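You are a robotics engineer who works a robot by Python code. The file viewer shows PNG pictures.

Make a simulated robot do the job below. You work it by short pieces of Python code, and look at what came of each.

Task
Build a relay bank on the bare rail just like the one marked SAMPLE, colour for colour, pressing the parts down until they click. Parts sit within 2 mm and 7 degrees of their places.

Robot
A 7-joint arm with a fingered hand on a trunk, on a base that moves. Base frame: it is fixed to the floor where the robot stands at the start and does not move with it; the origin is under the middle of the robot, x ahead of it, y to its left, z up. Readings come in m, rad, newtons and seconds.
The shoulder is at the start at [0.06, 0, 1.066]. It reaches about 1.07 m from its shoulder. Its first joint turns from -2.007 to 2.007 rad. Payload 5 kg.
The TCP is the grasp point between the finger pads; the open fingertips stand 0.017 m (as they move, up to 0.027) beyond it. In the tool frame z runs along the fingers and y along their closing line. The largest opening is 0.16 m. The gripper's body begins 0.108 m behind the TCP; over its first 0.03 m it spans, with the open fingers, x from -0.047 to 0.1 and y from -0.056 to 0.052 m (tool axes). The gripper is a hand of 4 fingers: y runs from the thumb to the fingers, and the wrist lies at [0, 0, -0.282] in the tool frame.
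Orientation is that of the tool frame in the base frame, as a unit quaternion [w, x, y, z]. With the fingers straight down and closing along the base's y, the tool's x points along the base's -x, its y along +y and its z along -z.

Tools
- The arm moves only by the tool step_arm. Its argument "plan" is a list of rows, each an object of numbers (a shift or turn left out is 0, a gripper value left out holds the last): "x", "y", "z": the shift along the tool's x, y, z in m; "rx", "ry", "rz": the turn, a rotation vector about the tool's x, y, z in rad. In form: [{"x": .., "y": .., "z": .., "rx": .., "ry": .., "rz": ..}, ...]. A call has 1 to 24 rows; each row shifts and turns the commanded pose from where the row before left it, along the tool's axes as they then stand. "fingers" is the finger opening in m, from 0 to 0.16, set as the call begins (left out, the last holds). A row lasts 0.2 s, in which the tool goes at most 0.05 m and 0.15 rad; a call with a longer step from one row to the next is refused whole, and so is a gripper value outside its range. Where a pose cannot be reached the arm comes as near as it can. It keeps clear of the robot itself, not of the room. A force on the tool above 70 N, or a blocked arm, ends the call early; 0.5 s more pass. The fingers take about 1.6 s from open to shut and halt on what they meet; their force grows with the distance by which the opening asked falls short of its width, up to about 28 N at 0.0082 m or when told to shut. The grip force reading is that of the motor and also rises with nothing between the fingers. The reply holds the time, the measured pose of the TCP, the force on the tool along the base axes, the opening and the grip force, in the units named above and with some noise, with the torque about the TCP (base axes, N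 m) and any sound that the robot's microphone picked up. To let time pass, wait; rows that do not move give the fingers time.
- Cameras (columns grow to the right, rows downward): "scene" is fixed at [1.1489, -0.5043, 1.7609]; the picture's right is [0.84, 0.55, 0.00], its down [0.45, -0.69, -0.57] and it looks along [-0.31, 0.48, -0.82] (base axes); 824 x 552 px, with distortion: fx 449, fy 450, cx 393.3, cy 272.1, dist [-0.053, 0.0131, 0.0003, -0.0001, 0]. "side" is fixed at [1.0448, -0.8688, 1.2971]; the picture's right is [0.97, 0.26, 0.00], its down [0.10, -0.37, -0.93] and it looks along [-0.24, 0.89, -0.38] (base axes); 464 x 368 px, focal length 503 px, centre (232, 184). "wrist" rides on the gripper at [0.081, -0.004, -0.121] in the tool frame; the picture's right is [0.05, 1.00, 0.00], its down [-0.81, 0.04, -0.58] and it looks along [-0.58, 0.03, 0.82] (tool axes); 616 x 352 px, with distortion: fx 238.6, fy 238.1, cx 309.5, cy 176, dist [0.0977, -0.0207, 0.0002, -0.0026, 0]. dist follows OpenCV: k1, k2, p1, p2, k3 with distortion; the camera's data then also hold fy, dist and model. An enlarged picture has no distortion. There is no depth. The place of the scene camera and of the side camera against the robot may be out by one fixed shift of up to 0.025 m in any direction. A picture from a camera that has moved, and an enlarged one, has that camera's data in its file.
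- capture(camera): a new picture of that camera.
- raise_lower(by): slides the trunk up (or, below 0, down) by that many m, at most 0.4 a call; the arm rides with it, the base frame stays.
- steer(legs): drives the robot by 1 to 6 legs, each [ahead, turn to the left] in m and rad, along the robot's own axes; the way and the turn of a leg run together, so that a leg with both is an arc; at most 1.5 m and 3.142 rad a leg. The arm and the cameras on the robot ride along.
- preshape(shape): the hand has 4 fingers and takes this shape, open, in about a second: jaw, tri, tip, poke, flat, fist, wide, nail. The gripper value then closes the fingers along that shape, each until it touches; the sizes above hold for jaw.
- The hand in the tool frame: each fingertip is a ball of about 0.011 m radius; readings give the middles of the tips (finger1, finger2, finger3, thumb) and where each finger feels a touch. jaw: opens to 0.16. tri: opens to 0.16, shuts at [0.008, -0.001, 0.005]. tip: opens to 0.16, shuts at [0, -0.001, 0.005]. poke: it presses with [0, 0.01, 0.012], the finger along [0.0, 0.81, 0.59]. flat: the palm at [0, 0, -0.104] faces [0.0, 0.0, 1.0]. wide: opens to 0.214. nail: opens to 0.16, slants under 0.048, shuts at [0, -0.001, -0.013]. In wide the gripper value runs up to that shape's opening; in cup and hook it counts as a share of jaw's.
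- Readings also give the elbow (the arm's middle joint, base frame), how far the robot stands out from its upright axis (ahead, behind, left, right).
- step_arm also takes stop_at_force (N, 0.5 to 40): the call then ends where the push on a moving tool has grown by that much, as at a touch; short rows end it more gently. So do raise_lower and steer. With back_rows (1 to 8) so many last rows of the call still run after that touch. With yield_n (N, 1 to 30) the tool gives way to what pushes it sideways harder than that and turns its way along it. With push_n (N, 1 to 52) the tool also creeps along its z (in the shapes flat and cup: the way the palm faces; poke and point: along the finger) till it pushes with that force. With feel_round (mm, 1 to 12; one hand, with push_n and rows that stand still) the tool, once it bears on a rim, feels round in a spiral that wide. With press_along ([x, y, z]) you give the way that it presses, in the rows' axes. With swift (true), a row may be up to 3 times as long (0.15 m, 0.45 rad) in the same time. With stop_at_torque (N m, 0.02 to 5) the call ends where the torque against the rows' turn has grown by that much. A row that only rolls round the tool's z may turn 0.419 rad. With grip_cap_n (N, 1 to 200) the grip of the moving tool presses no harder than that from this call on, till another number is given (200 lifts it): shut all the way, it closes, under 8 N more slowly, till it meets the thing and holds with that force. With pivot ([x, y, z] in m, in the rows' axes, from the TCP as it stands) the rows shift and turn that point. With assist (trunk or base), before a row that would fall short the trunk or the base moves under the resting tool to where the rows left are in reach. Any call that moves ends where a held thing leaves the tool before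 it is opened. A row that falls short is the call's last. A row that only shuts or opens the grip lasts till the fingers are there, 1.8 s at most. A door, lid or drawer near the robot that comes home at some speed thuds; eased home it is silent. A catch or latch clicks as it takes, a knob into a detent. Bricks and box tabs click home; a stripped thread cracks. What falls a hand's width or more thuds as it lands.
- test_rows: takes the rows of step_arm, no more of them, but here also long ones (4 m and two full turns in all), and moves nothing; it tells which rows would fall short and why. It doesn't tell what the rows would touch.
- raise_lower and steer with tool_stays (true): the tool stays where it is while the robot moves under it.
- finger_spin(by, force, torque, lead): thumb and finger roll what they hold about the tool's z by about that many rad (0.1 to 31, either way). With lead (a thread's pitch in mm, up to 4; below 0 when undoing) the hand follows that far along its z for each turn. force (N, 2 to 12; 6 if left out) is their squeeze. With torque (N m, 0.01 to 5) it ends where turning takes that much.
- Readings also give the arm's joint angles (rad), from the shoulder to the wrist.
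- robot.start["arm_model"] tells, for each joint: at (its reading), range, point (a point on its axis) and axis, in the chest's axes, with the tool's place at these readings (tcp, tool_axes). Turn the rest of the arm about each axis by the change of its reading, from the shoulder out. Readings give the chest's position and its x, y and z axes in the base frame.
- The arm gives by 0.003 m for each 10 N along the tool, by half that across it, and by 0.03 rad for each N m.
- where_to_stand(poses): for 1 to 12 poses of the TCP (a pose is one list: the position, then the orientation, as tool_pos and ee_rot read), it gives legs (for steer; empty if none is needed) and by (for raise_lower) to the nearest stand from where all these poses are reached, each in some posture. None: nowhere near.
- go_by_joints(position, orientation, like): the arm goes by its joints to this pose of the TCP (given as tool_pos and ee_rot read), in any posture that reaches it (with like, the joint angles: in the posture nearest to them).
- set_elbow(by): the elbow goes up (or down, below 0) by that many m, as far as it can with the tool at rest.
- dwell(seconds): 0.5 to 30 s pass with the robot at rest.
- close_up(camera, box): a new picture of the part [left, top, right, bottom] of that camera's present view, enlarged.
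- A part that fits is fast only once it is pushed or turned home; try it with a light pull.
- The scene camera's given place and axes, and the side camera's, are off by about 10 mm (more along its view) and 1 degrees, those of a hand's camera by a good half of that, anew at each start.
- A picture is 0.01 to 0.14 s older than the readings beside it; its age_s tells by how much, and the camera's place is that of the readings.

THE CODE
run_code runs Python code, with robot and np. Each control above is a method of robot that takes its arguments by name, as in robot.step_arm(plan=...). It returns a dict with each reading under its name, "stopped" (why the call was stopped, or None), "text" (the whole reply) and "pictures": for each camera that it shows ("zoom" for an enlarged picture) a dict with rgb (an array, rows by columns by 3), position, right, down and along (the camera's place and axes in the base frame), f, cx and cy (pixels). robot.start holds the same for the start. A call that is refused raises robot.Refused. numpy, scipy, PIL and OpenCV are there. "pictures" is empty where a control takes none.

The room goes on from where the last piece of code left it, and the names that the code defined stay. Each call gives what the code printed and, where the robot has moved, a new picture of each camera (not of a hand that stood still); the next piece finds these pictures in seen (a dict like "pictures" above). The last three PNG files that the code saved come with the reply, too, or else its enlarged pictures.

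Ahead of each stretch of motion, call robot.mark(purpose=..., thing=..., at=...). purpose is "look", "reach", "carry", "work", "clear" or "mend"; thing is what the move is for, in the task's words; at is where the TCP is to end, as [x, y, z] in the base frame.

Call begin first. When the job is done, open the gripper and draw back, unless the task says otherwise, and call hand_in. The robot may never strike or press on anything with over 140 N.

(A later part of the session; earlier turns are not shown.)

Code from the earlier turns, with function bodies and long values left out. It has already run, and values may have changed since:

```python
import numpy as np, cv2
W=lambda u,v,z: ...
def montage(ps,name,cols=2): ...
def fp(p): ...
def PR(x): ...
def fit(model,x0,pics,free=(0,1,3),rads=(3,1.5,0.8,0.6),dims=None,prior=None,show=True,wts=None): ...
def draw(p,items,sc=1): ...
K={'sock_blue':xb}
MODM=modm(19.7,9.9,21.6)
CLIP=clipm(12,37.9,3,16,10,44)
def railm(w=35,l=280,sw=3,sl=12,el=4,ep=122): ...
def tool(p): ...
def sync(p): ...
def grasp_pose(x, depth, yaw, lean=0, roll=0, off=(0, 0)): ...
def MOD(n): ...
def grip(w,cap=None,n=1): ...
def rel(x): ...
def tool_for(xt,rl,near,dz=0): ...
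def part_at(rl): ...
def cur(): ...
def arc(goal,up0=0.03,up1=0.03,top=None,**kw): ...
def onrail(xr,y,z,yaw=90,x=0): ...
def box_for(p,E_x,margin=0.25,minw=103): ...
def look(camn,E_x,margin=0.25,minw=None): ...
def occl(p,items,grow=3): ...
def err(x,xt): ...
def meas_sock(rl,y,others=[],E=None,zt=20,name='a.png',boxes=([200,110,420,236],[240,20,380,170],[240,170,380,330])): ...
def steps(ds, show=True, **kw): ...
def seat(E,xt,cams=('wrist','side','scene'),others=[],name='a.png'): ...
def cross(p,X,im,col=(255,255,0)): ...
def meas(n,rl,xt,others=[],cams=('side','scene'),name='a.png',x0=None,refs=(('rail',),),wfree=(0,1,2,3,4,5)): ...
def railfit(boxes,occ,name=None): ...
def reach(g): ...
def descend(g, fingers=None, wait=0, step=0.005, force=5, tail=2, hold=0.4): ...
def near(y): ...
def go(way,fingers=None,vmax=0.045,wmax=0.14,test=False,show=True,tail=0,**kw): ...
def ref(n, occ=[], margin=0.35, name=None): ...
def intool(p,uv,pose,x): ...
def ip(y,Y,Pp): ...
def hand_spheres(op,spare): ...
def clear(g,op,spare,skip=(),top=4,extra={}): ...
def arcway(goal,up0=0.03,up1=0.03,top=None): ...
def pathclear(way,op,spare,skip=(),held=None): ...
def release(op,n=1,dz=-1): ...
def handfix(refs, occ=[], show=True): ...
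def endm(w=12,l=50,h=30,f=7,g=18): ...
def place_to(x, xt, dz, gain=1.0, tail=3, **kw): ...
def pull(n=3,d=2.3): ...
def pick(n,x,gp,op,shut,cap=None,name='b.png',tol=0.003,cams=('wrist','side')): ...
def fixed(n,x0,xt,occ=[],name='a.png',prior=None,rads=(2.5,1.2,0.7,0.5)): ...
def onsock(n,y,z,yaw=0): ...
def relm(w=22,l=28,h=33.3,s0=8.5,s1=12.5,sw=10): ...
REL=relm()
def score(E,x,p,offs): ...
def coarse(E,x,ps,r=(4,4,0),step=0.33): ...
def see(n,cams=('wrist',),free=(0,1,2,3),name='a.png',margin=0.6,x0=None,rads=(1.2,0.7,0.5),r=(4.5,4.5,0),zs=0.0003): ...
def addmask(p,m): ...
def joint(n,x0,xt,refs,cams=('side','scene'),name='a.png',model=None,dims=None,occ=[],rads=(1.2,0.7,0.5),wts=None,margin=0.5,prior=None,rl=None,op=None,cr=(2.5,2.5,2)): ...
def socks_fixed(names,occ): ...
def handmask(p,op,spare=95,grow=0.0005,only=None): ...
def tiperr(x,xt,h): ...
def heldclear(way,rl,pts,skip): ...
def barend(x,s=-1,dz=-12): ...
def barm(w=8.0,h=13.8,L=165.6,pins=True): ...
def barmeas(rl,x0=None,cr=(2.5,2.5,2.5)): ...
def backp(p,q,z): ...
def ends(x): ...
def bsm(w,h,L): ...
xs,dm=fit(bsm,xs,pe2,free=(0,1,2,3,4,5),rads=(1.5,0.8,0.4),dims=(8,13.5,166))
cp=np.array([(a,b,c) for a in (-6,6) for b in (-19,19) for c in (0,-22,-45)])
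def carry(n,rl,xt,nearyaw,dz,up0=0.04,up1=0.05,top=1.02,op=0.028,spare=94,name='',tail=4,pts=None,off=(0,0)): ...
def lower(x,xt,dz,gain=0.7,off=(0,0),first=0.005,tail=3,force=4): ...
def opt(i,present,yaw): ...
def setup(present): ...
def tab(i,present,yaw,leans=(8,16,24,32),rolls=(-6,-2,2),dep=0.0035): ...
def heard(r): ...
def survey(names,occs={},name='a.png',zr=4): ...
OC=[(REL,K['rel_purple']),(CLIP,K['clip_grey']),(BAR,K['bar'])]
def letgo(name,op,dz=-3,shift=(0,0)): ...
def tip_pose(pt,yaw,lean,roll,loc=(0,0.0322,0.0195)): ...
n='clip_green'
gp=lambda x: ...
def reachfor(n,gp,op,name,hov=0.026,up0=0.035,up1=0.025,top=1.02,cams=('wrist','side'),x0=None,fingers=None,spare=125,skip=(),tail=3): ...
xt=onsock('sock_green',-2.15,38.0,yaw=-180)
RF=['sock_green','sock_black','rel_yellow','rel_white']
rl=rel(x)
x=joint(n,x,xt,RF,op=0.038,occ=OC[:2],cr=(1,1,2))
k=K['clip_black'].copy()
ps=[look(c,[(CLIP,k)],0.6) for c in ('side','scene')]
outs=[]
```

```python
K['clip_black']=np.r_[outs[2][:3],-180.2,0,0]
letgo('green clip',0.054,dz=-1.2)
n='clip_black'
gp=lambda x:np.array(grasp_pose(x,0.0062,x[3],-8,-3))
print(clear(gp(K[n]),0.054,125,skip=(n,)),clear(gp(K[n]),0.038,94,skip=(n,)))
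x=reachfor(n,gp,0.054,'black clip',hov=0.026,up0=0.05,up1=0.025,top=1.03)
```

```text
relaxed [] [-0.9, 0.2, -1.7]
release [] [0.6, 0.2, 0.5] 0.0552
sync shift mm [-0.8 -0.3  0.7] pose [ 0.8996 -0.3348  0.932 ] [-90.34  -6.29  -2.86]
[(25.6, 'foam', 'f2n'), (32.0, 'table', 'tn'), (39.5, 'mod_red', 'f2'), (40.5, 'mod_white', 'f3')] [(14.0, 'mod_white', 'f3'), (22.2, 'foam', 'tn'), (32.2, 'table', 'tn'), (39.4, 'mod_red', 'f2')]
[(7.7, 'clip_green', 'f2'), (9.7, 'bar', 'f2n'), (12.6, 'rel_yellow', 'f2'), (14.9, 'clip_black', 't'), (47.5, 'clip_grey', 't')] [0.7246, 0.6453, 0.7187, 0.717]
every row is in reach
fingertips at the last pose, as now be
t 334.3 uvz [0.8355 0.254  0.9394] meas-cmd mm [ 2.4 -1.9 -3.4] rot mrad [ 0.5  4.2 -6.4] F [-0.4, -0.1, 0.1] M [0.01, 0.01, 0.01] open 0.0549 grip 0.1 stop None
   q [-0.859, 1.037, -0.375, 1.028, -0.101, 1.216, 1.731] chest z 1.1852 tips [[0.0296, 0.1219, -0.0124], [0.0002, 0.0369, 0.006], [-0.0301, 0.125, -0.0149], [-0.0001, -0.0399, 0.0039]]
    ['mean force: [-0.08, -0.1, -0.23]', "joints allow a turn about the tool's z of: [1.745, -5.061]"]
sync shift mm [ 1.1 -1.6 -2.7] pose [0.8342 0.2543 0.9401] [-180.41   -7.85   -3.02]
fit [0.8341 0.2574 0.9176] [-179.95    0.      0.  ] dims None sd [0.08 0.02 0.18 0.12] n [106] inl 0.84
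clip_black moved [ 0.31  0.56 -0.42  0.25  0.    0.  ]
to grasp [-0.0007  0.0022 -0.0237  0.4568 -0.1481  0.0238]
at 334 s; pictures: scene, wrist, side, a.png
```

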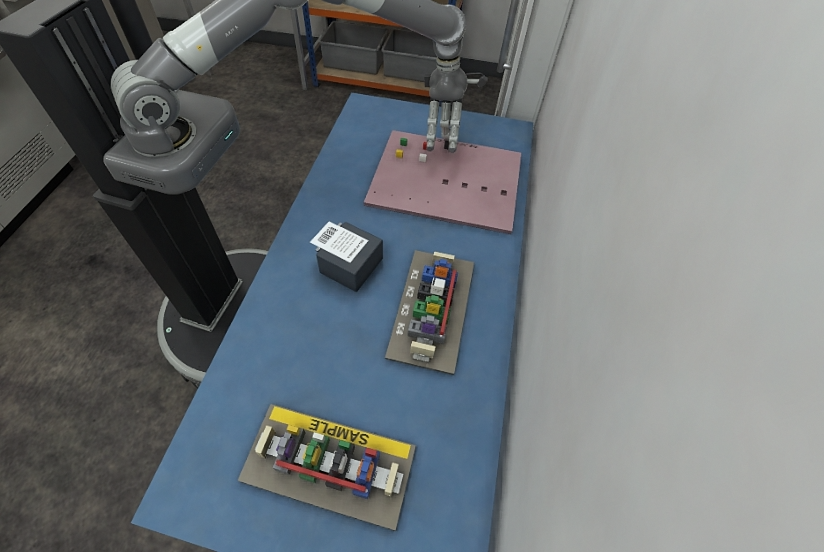

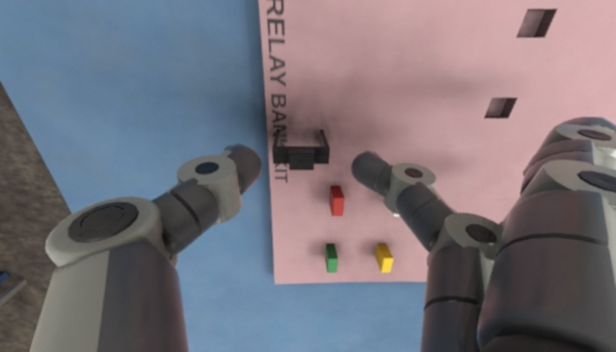

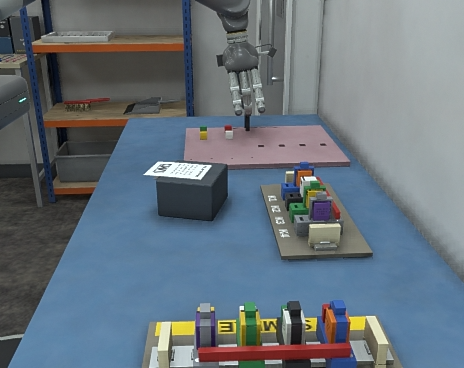

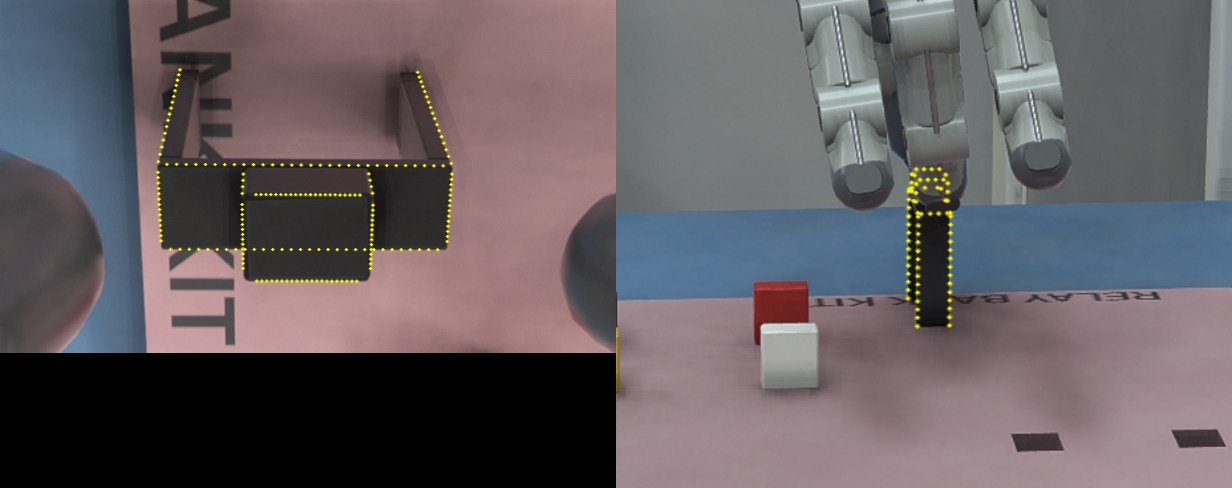

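```python
x[2]=0.9174
x,rl=pick(n,x,gp,0.054,0.025)
```

```text
t 335.9 uvz [0.8344 0.2565 0.9174] meas-cmd mm [1.  0.  1.2] rot mrad [ 1.1 -3.7 -0.4] F [0.2, -0.4, 0.0] M [-0.01, 0.0, 0.02] open 0.0549 grip 0.0 stop None
   q [-0.86, 1.061, -0.368, 1.04, -0.084, 1.162, 1.745] chest z 1.1852 tips [[0.0296, 0.1219, -0.0124], [0.0002, 0.0369, 0.006], [-0.0301, 0.125, -0.0149], [-0.0001, -0.0399, 0.0039]]
    ['mean force: [0.08, -0.18, -0.16]', "joints allow a turn about the tool's z of: [1.745, -5.061]"]
sync shift mm [2.7 0.4 1.7] pose [0.8361 0.2569 0.9179] [-180.05   -8.32   -2.87]
fit [0.8365 0.2574 0.9173] [-180.06    0.      0.  ] dims None sd [0.09 0.03 0.17 0.13] n [100] inl 0.84
clip_black moved [ 2.4  -0.04 -0.74 -0.11  0.    0.  ]
to go [-0.0003 -0.0005 -0.0019 -0.0103  0.3176 -0.1315]
t 337.7 uvz [0.8339 0.2552 0.9155] meas-cmd mm [-1.9 -1.2 -0.6] rot mrad [-0.9  1.2  1.2] F [-0.1, -0.6, 0.2] M [-0.04, 0.01, 0.02] open 0.0348 grip 28.4 stop None
   q [-0.86, 1.061, -0.367, 1.047, -0.08, 1.155, 1.747] chest z 1.1852 tips [[0.0301, 0.108, -0.0013], [0.0, 0.0254, 0.0053], [-0.03, 0.1114, -0.0046], [-0.0005, -0.0295, 0.0025]]
    ['mean force: [-0.16, 0.39, 0.02]', 'touch: [-, [-0.0006, 0.0183, 0.0048], -, [0.0, -0.0199, 0.0044]]', "joints allow a turn about the tool's z of: [1.745, -5.061]"]
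sync shift mm [-2.6 -1.1 -1.1] pose [0.8332 0.2553 0.915 ] [-179.91   -8.22   -2.97]
fit [0.8339 0.2561 0.9174] [-180.02   -0.48   -0.04] dims None sd [0.11 0.04 0.22 0.16 0.14 0.28] n [101] inl 0.88
clip_black moved [-2.68 -1.29  0.1   0.04 -0.48 -0.04]
(array([ 0.001 , -0.0007, -0.0023]), array([[-0.9898, -0.0008,  0.1422],
       [ 0.0054,  0.9991,  0.0429],
       [-0.1421,  0.0433, -0.9889]]))
at 338 s; pictures: scene, wrist, side, b.png
```

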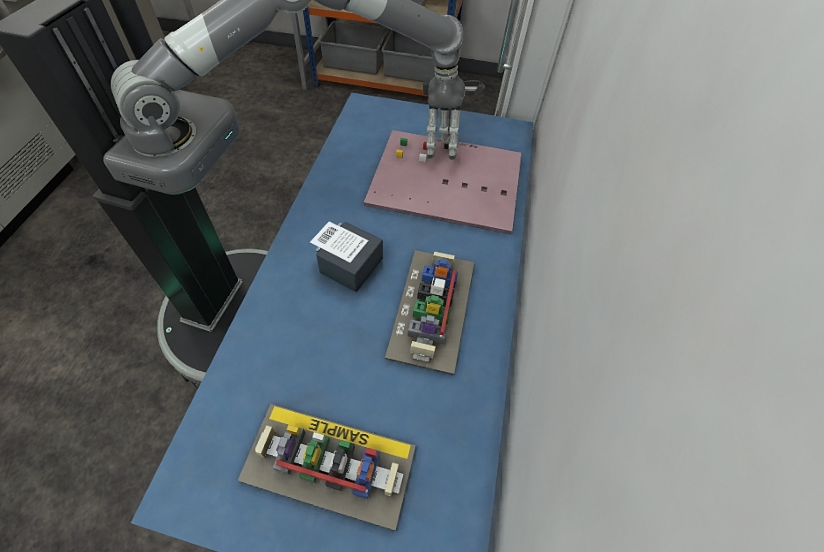

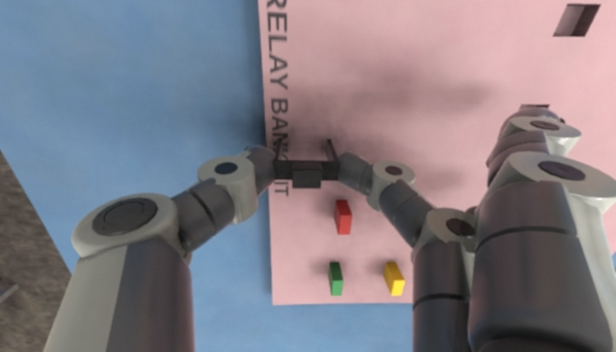

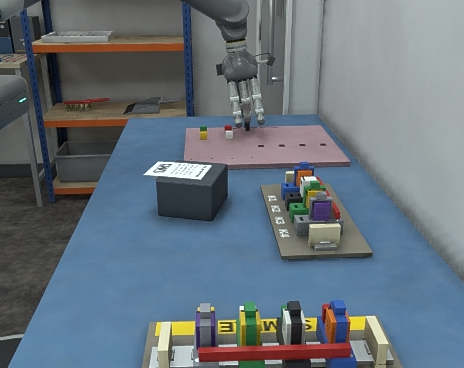

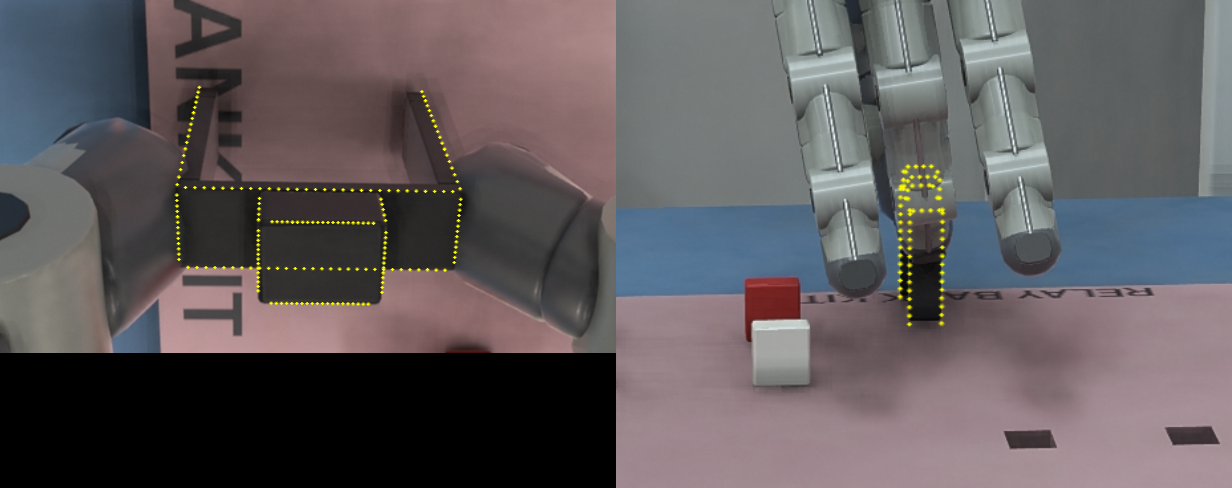

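```python
xt=onsock('sock_black',-2.15,37.8,yaw=-180)
r=carry(n,rl,xt,-90,0.046,up0=0.04,up1=0.03,top=1.035,op=0.038,name='black clip',pts=cp)
RF=['sock_black','sock_blue','rel_orange','rel_white','clip_blue']
OC2=[(CLIP,K['clip_grey']),(CLIP,K['clip_green']),(REL,K['rel_yellow'])]
x=joint(n,None,xt,RF,rl=rl,op=0.038,occ=OC2,cr=(4,4,2));print(tiperr(x,xt,44))
```

```text
goal [  0.901   -0.2842   0.9803 -90.226   -8.1779  -2.4863] [(17.4, 'mod_white', 'f3'), (26.0, 'foam', 'tn'), (32.2, 'rel_white', 'tn'), (36.2, 'table', 'tn'), (45.1, 'clip_blue', 't')] [(7.3, 'rel_white'), (26.2, 'bar'), (33.2, 'rel_yellow'), (34.3, 'rel_orange'), (35.2, 'clip_blue')] [0.7162, 0.647, 0.719, 0.7153]
every row is in reach
fingertips at the last pose, as now be
t 342.1 uvz [ 0.9025 -0.2824  0.9834] meas-cmd mm [1.5 1.8 3.1] rot mrad [-6.7  1.9 -7. ] F [0.8, 0.4, 0.2] M [0.0, -0.01, 0.0] open 0.0346 grip 27.8 stop None
   q [0.204, 0.939, 0.037, 1.042, -0.264, 1.367, -0.686] chest z 1.1852 tips [[0.0295, 0.0931, 0.005], [-0.0004, 0.0247, 0.0051], [-0.0303, 0.0944, 0.0053], [-0.0005, -0.0295, 0.0025]]
    ['mean force: [-0.05, -0.16, -0.26]', 'touch: [-, [0.0005, 0.0175, 0.0051], -, [-0.0001, -0.02, 0.0044]]', "joints allow a turn about the tool's z of: [4.887, -2.618]"]
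sync shift mm [1.3 2.4 1.9] pose [ 0.9023 -0.2818  0.9822] [-90.62  -7.8   -2.38]
handfix [ 0.29 -0.71 -1.59 -0.15  0.28  0.03]
fit [ 0.9013 -0.28    0.9865] [-90.33  -0.73  -0.2 ] dims None sd [0.03 0.05 0.07 0.2  0.26 0.09] n [106, 56, 33] inl 0.98
predicted err [ 0.99  3.4  49.64 -0.23 -0.66  0.08] 
joint err [ 1.01  3.54 49.78 -0.06 -0.73 -0.2 ]
[ 1.16  2.98 49.79]
at 342 s; pictures: scene, wrist, side, a.png
```

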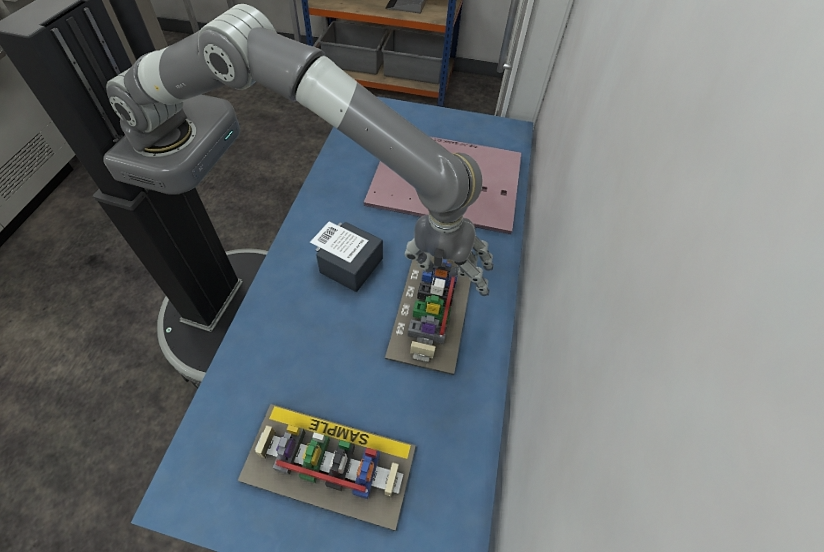

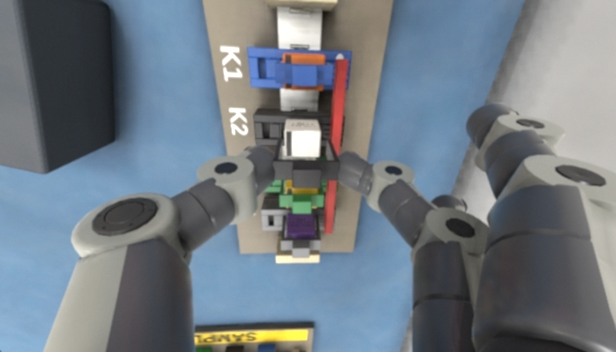

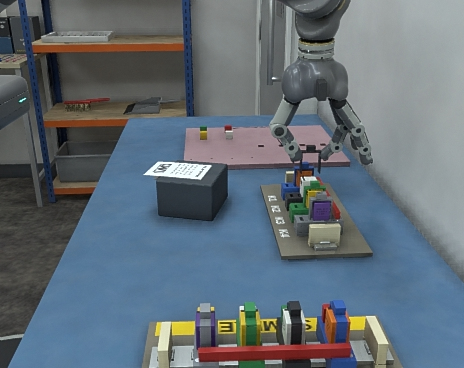

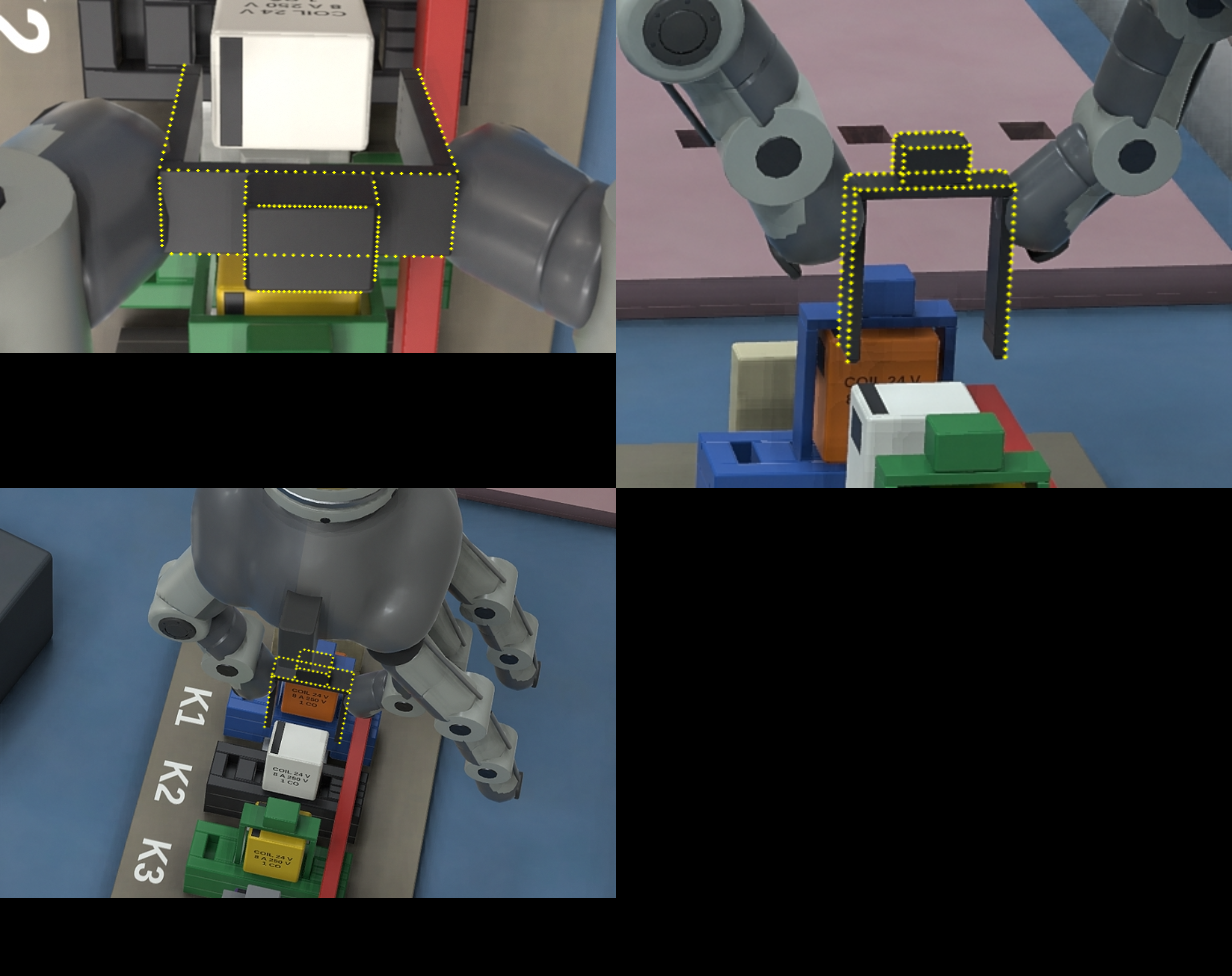

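```python
rl=lower(x,xt,0.0088,gain=0.6,off=(-0.1,0.4))
x=joint(n,None,xt,RF,rl=rl,op=0.038,occ=OC2,cr=(3,3,2));print(tiperr(x,xt,44))
```

```text
t 344.8 uvz [ 0.9009 -0.2852  0.9392] meas-cmd mm [ 0.  -1.2 -3.8] rot mrad [3.3 3.  6.2] F [0.2, 0.1, 0.6] M [0.02, 0.03, 0.0] open 0.0346 grip 27.8 stop None
   q [0.218, 0.991, 0.047, 1.058, -0.237, 1.293, -0.684] chest z 1.1852 tips [[0.0295, 0.0931, 0.005], [-0.0004, 0.0247, 0.0051], [-0.0303, 0.0944, 0.0053], [-0.0005, -0.0295, 0.0025]]
    ['mean force: [0.04, 0.02, -0.31]', 'touch: [-, [0.0002, 0.0184, 0.0045], -, [0.0, -0.0204, 0.0038]]', "joints allow a turn about the tool's z of: [4.538, -2.618]"]
sync shift mm [ 0.8 -1.9 -2.5] pose [ 0.9017 -0.2859  0.9405] [-90.11  -8.39  -2.18]
handfix [ 1.24 -1.67 -1.02 -0.04 -0.02  0.2 ]
fit [ 0.8996 -0.2833  0.9444] [-90.07   0.85  -0.26] dims None sd [0.04 0.05 0.07 0.22 0.35 0.13] n [106, 46, 30] inl 0.91
predicted err [-0.6   0.12  7.38  0.37  0.17 -0.17] 
joint err [-0.62  0.26  7.69  0.2   0.85 -0.26]
[-0.41  0.91  7.7 ]
at 345 s; pictures: scene, wrist, side, a.png
```

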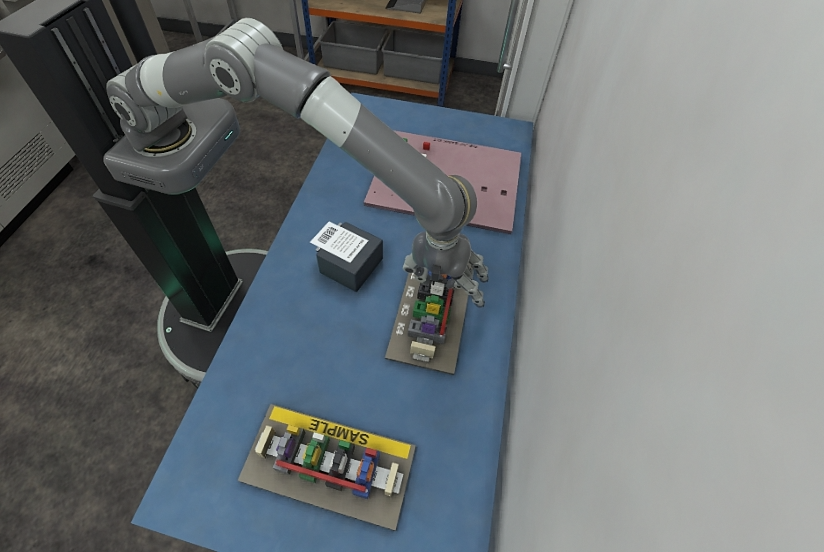

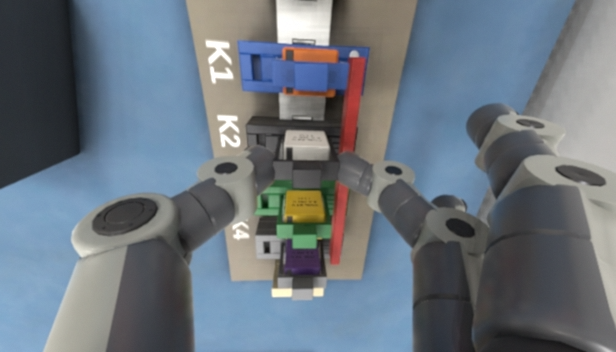

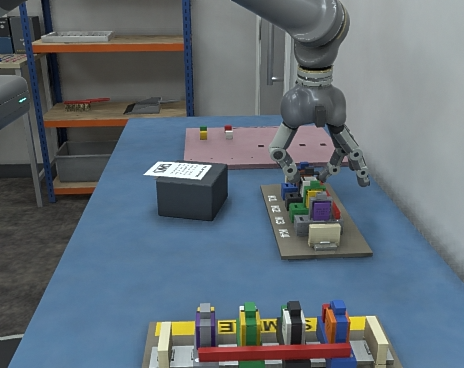

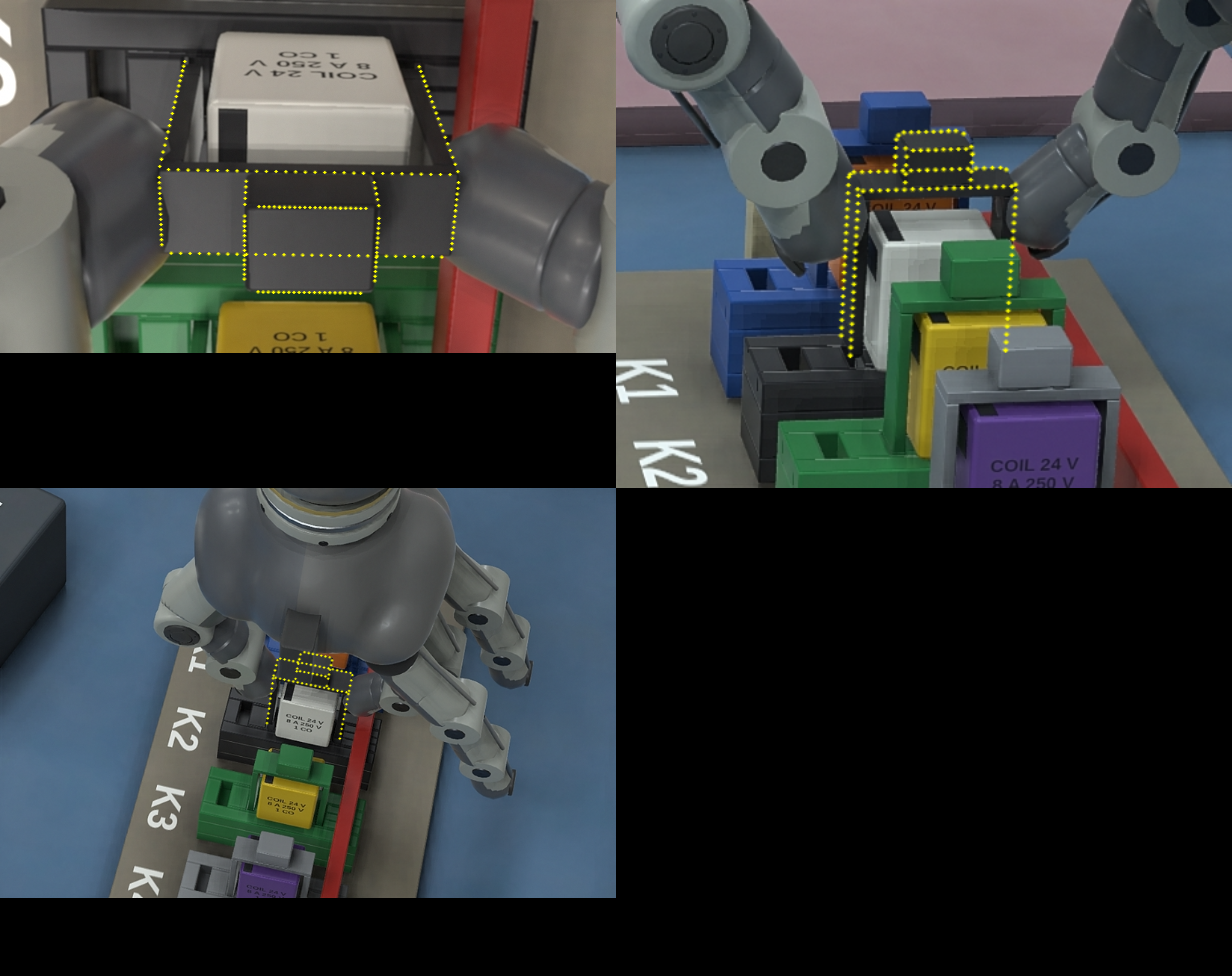

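```python
robot.mark(purpose='work',thing='black clip',at=list(W(xt[0],xt[1],xt[2]-0.003)))
rl=rel(x)
r=steps([(0.35,-0.15,-0.8),(0,0,-1.3),(0,0,-1.8)]+[(-0.05,0.05,-2.0)]*6,stop_at_force=14)
x=joint(n,xt+np.array([0,0,0.002,0,0,0]),xt,RF,op=0.038,occ=OC2,cr=(1.5,1.5,4));print(tiperr(x,xt,44))
```

```text
t 346.8 uvz [ 0.9018 -0.2866  0.9322] meas-cmd mm [ 1.3 -2.5  6.6] rot mrad [-3.8 -3.7 -1.8] F [-1.3, -1.7, 12.5] M [-0.02, 0.01, -0.03] open 0.0349 grip 28.1 stop None
   q [0.218, 1.004, 0.049, 1.058, -0.23, 1.272, -0.679] chest z 1.1858 tips [[0.0295, 0.0931, 0.005], [-0.0006, 0.0264, 0.0046], [-0.0303, 0.0944, 0.0053], [-0.0005, -0.0295, 0.0025]]
    ['touch: [-, [-0.0005, 0.0196, 0.0048], -, [0.0003, -0.0182, 0.0034]]', "joints allow a turn about the tool's z of: [4.363, -2.618]", 'heard: snap']
sync shift mm [-0.7 -2.1  6. ] pose [ 0.8998 -0.2862  0.9316] [-90.07  -8.28  -2.43]
handfix [-0.82 -1.71 -1.34 -0.05 -0.06  0.05]
fit [ 0.9001 -0.2837  0.9367] [-89.93   0.61   0.02] dims None sd [0.04 0.05 0.07 0.27 0.35 0.14] n [105, 46, 27] inl 0.9
predicted err [0. 0. 2. 0. 0. 0.] 
joint err [-0.19 -0.14 -0.03  0.34  0.61  0.02]
[-0.2   0.33 -0.03]
at 347 s; pictures: scene, wrist, side, a.png
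```

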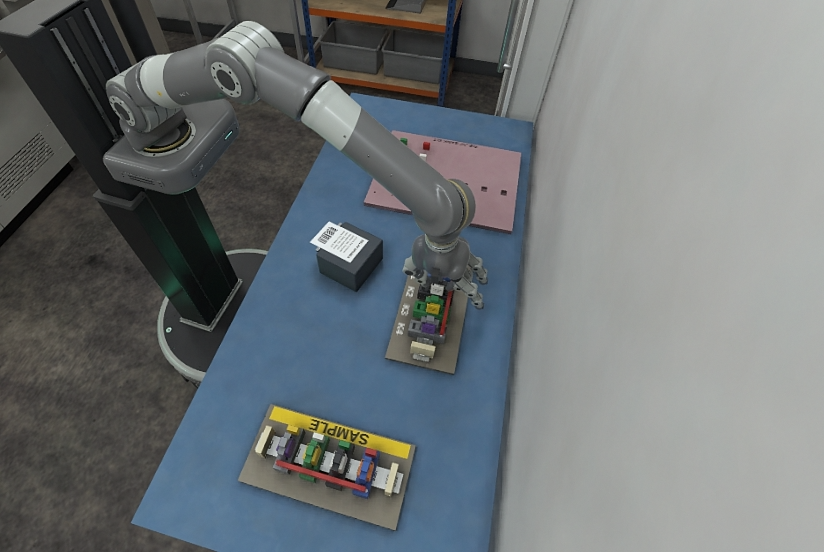

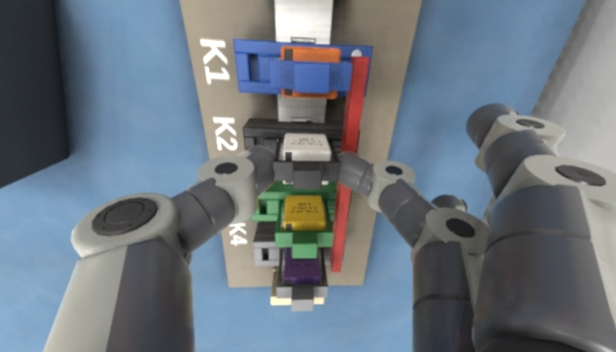

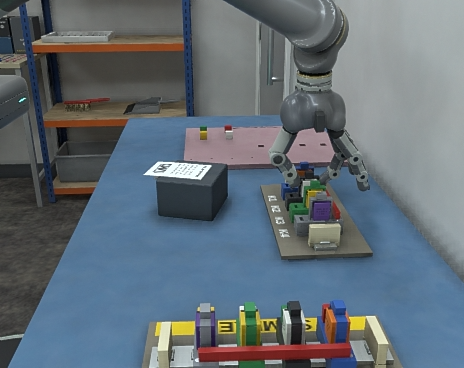

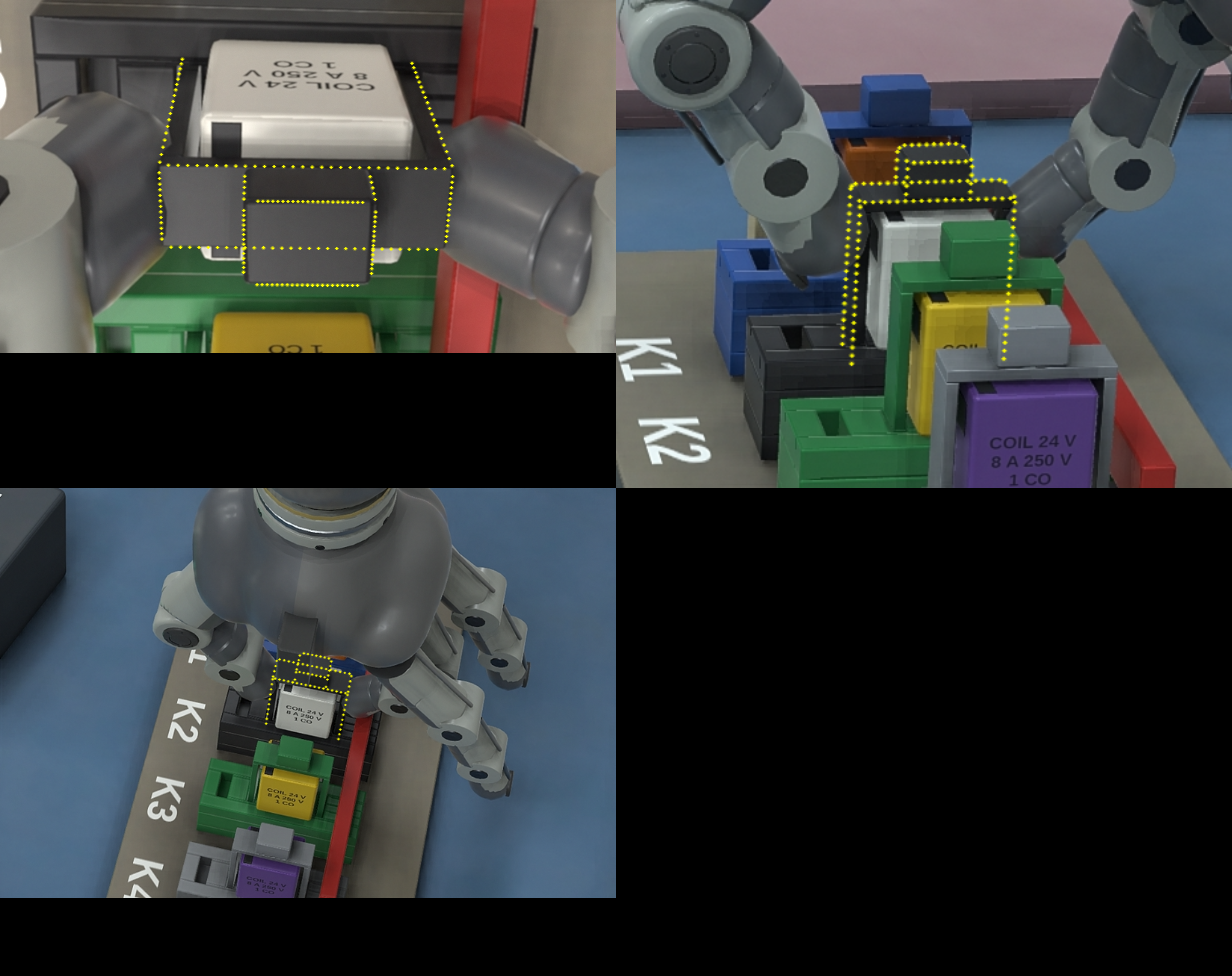

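```python
r=steps([(0.2,-0.1,4),(0.1,-0.1,3.4),(0,0,2.0)]+[(0,0,0)]*3)
x=joint(n,x,xt,RF,op=0.038,occ=OC2,cr=(1,1,2));K[n]=np.r_[x[:3],-90.27,0,0]
out=[]
for s in (-75,-25,25,75):
    k=np.r_[xs[:3]+PR(xs)@np.array([s,30.8,-13.8])/1000,xs[3],0,0]
    m0=np.r_[k[:3]+PR(k)@np.array([0,29.5,22])/1000,k[3],0,0]
    q=look('scene',[(MODM,m0)],0.8,minw=30);m1=fit(MODM,m0,[q],free=(0,1,3),rads=(1.5,0.8,0.5),show=False)
    print(s,np.round((m1[:3]-k[:3])@PR(k)*1000,2));out.append(draw(q,[(MODM,m1)]))
montage(out,'b.png')
```

```text
t 348.1 uvz [ 0.9013 -0.2857  0.932 ] meas-cmd mm [  0.3  -1.  -10.3] rot mrad [-1.5  4.4 -0.5] F [0.1, -0.4, -3.7] M [0.0, -0.05, 0.02] open 0.0345 grip 27.4 stop None
   q [0.218, 1.0, 0.049, 1.059, -0.232, 1.279, -0.681] chest z 1.1867 tips [[0.0295, 0.0931, 0.005], [-0.0002, 0.0257, 0.0046], [-0.0303, 0.0944, 0.0053], [-0.0005, -0.0295, 0.0025]]
    ['mean force: [-0.35, -0.25, -3.35]', 'touch: [-, [0.0, 0.0176, 0.006], -, [0.0006, -0.0196, 0.0025]]', "joints allow a turn about the tool's z of: [4.363, -2.618]"]
sync shift mm [-0.5 -1.  -8.8] pose [ 0.9005 -0.2857  0.9335] [-90.11  -8.32  -2.22]
handfix [-0.23 -1.09 -0.39 -0.05 -0.1   0.1 ]
fit [ 0.9001 -0.2837  0.9367] [-90.12   0.76   0.05] dims None sd [0.04 0.05 0.07 0.24 0.33 0.14] n [104, 46, 28] inl 0.88
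predicted err [-0.19 -0.14 -0.03  0.34  0.61  0.02] 
joint err [-0.19 -0.17 -0.    0.15  0.76  0.05]
-75 [-0.02 29.97 22.  ]
-25 [-0.09 30.   22.  ]
25 [-0.34 30.22 22.  ]
75 [-0.29 29.9  22.  ]
at 348 s; pictures: scene, wrist, side, a.png, b.png
```

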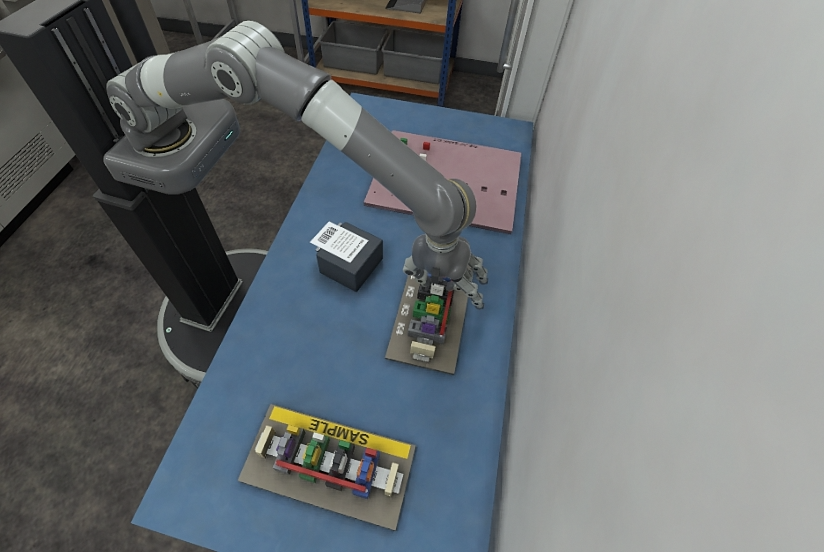

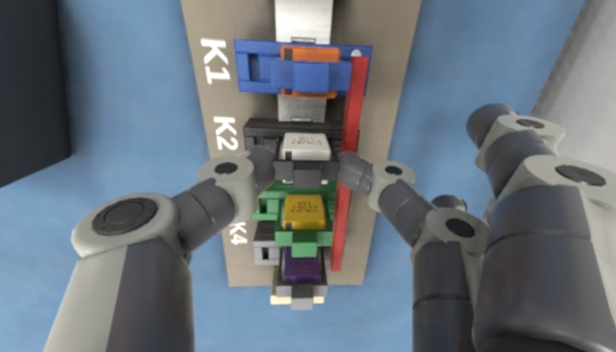

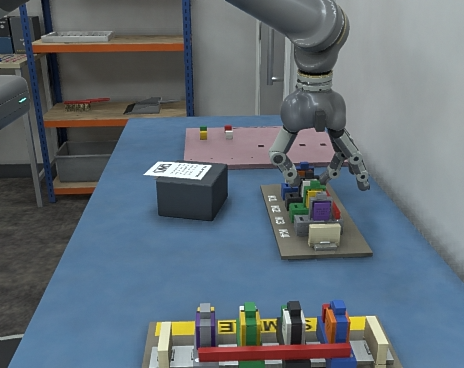

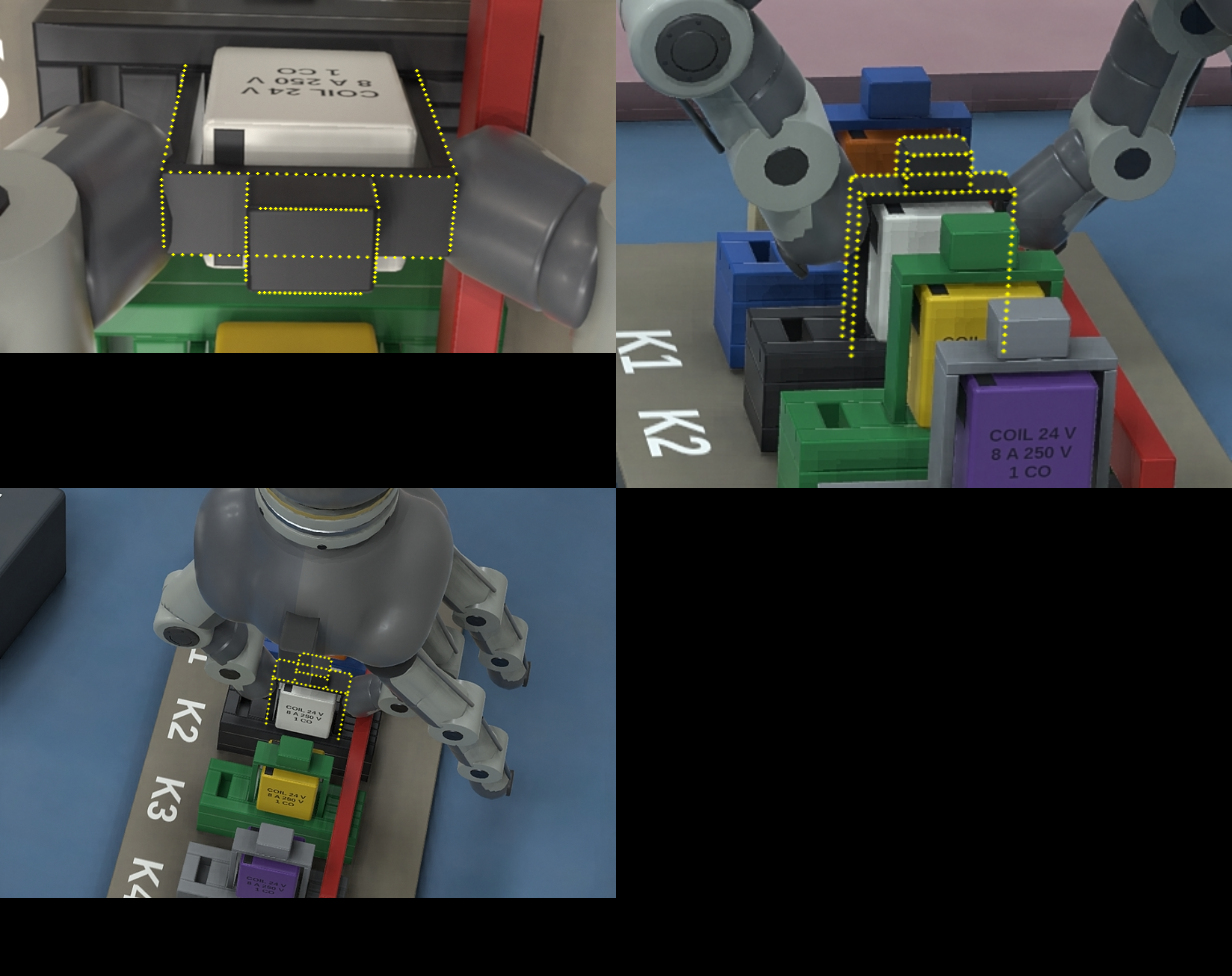

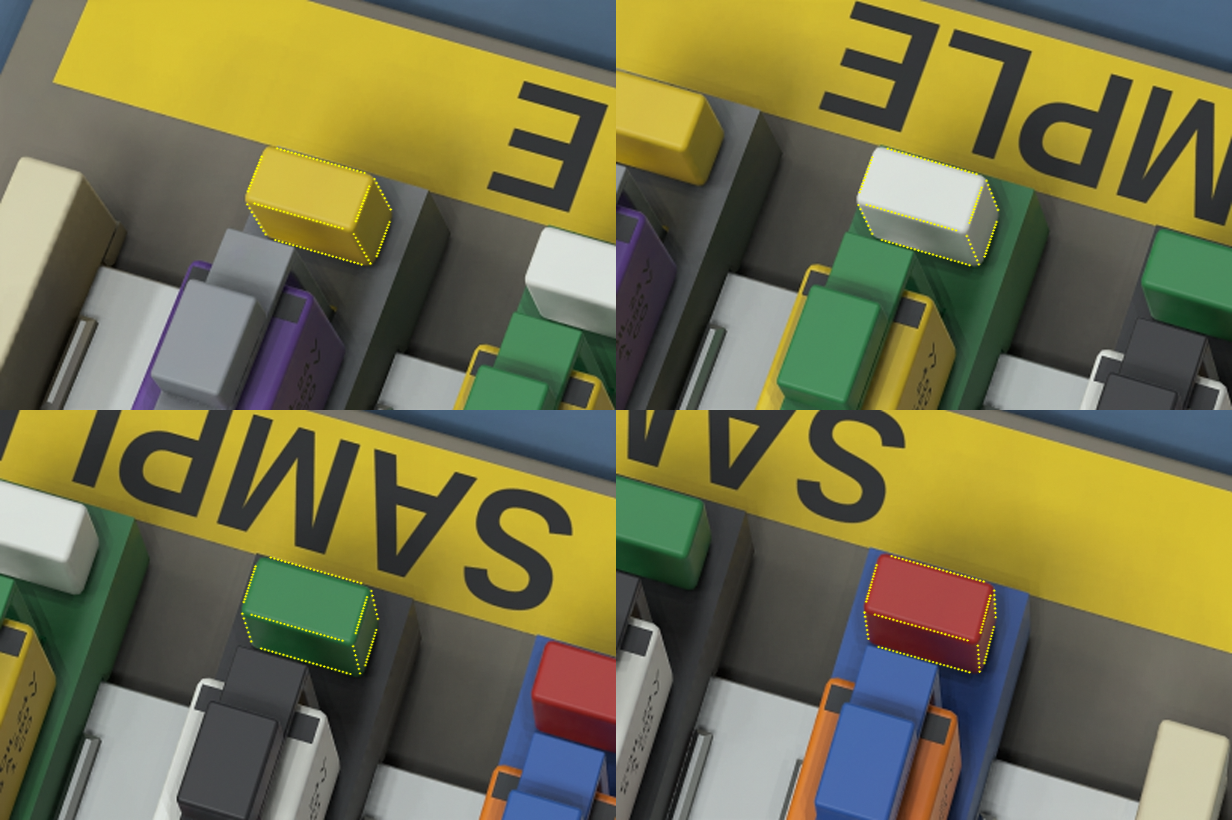

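```python
letgo('black clip',0.052,dz=-2.2)
n='mod_red'
gp=lambda x:np.array(grasp_pose(x,0.004,x[3]-90,15,-2.5))
print(clear(gp(K[n]),0.036,125,skip=(n,)),clear(gp(K[n]),0.018,94,skip=(n,)))
xt=onsock('sock_blue',29.8,22);g2=np.array(grasp_pose(xt,0.004,-0.27,15,-2.5));print(reach(g2),clear(g2,0.018,94),clear(g2,0.03,125))
x=reachfor(n,gp,0.052,'red module',hov=0.02,up0=0.05,up1=0.035,top=1.02)
```

```text
relaxed [] [-1.7, -0.3, -0.4]
release [] [0.3, -0.2, 0.1] 0.0531
sync shift mm [ 1.1 -0.5  1.6] pose [ 0.9019 -0.2851  0.9333] [-90.06  -8.21  -2.19]
[(1.6, 'foam', 'tn'), (7.2, 'mod_green', 't'), (12.4, 'table', 'tn'), (41.5, 'mod_white', 't')] [(1.9, 'foam', 'tn'), (11.2, 'mod_green', 't'), (12.7, 'table', 'tn'), (39.0, 'mod_white', 't')]
0.6014 [(4.1, 'clip_black', 't'), (5.9, 'sock_blue', 'tn'), (7.3, 'clip_blue', 't'), (8.2, 'rel_white', 't')] [(3.5, 'clip_black', 't'), (5.2, 'end1', 'f2'), (7.3, 'sock_black', 'tn'), (7.7, 'rel_white', 't')]
[(5.5, 'clip_black', 't'), (10.7, 'rel_white', 't'), (10.8, 'bar', 'f2n'), (15.2, 'mod_green', 't'), (19.3, 'mod_red', 't')] [0.7182, 0.6471, 0.7106, 0.7096]
every row is in reach
fingertips at the last pose, as now be
t 354.1 uvz [0.7778 0.2235 0.9159] meas-cmd mm [ 0.3 -1.2 -1. ] rot mrad [ 7.7  2.4 -4.4] F [0.6, 0.5, -0.1] M [0.0, -0.02, 0.01] open 0.0531 grip 0.0 stop None
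   q [-0.773, 1.014, -0.082, 1.096, -0.559, 1.374, 0.351] chest z 1.1868 tips [[0.0297, 0.1236, -0.0147], [-0.0008, 0.0369, 0.0062], [-0.0304, 0.1245, -0.0155], [0.0005, -0.0396, 0.0037]]
    ['mean force: [0.26, 0.02, -0.38]', "joints allow a turn about the tool's z of: [3.665, -3.491]"]
sync shift mm [-1.9 -1.   0.2] pose [0.7756 0.2237 0.9171] [-91.27  14.5   -2.43]
fit [0.7773 0.2231 0.8958] [-0.34  0.    0.  ] dims None sd [0.03 0.18 0.21 0.37] n [73] inl 0.89
mod_red moved [ 0.73 -0.34 -0.2   0.59  0.    0.  ]
to grasp [ 0.0026  0.0007 -0.0205  0.9284  0.4995 -0.0743]
at 354 s; pictures: scene, wrist, side, a.png
```

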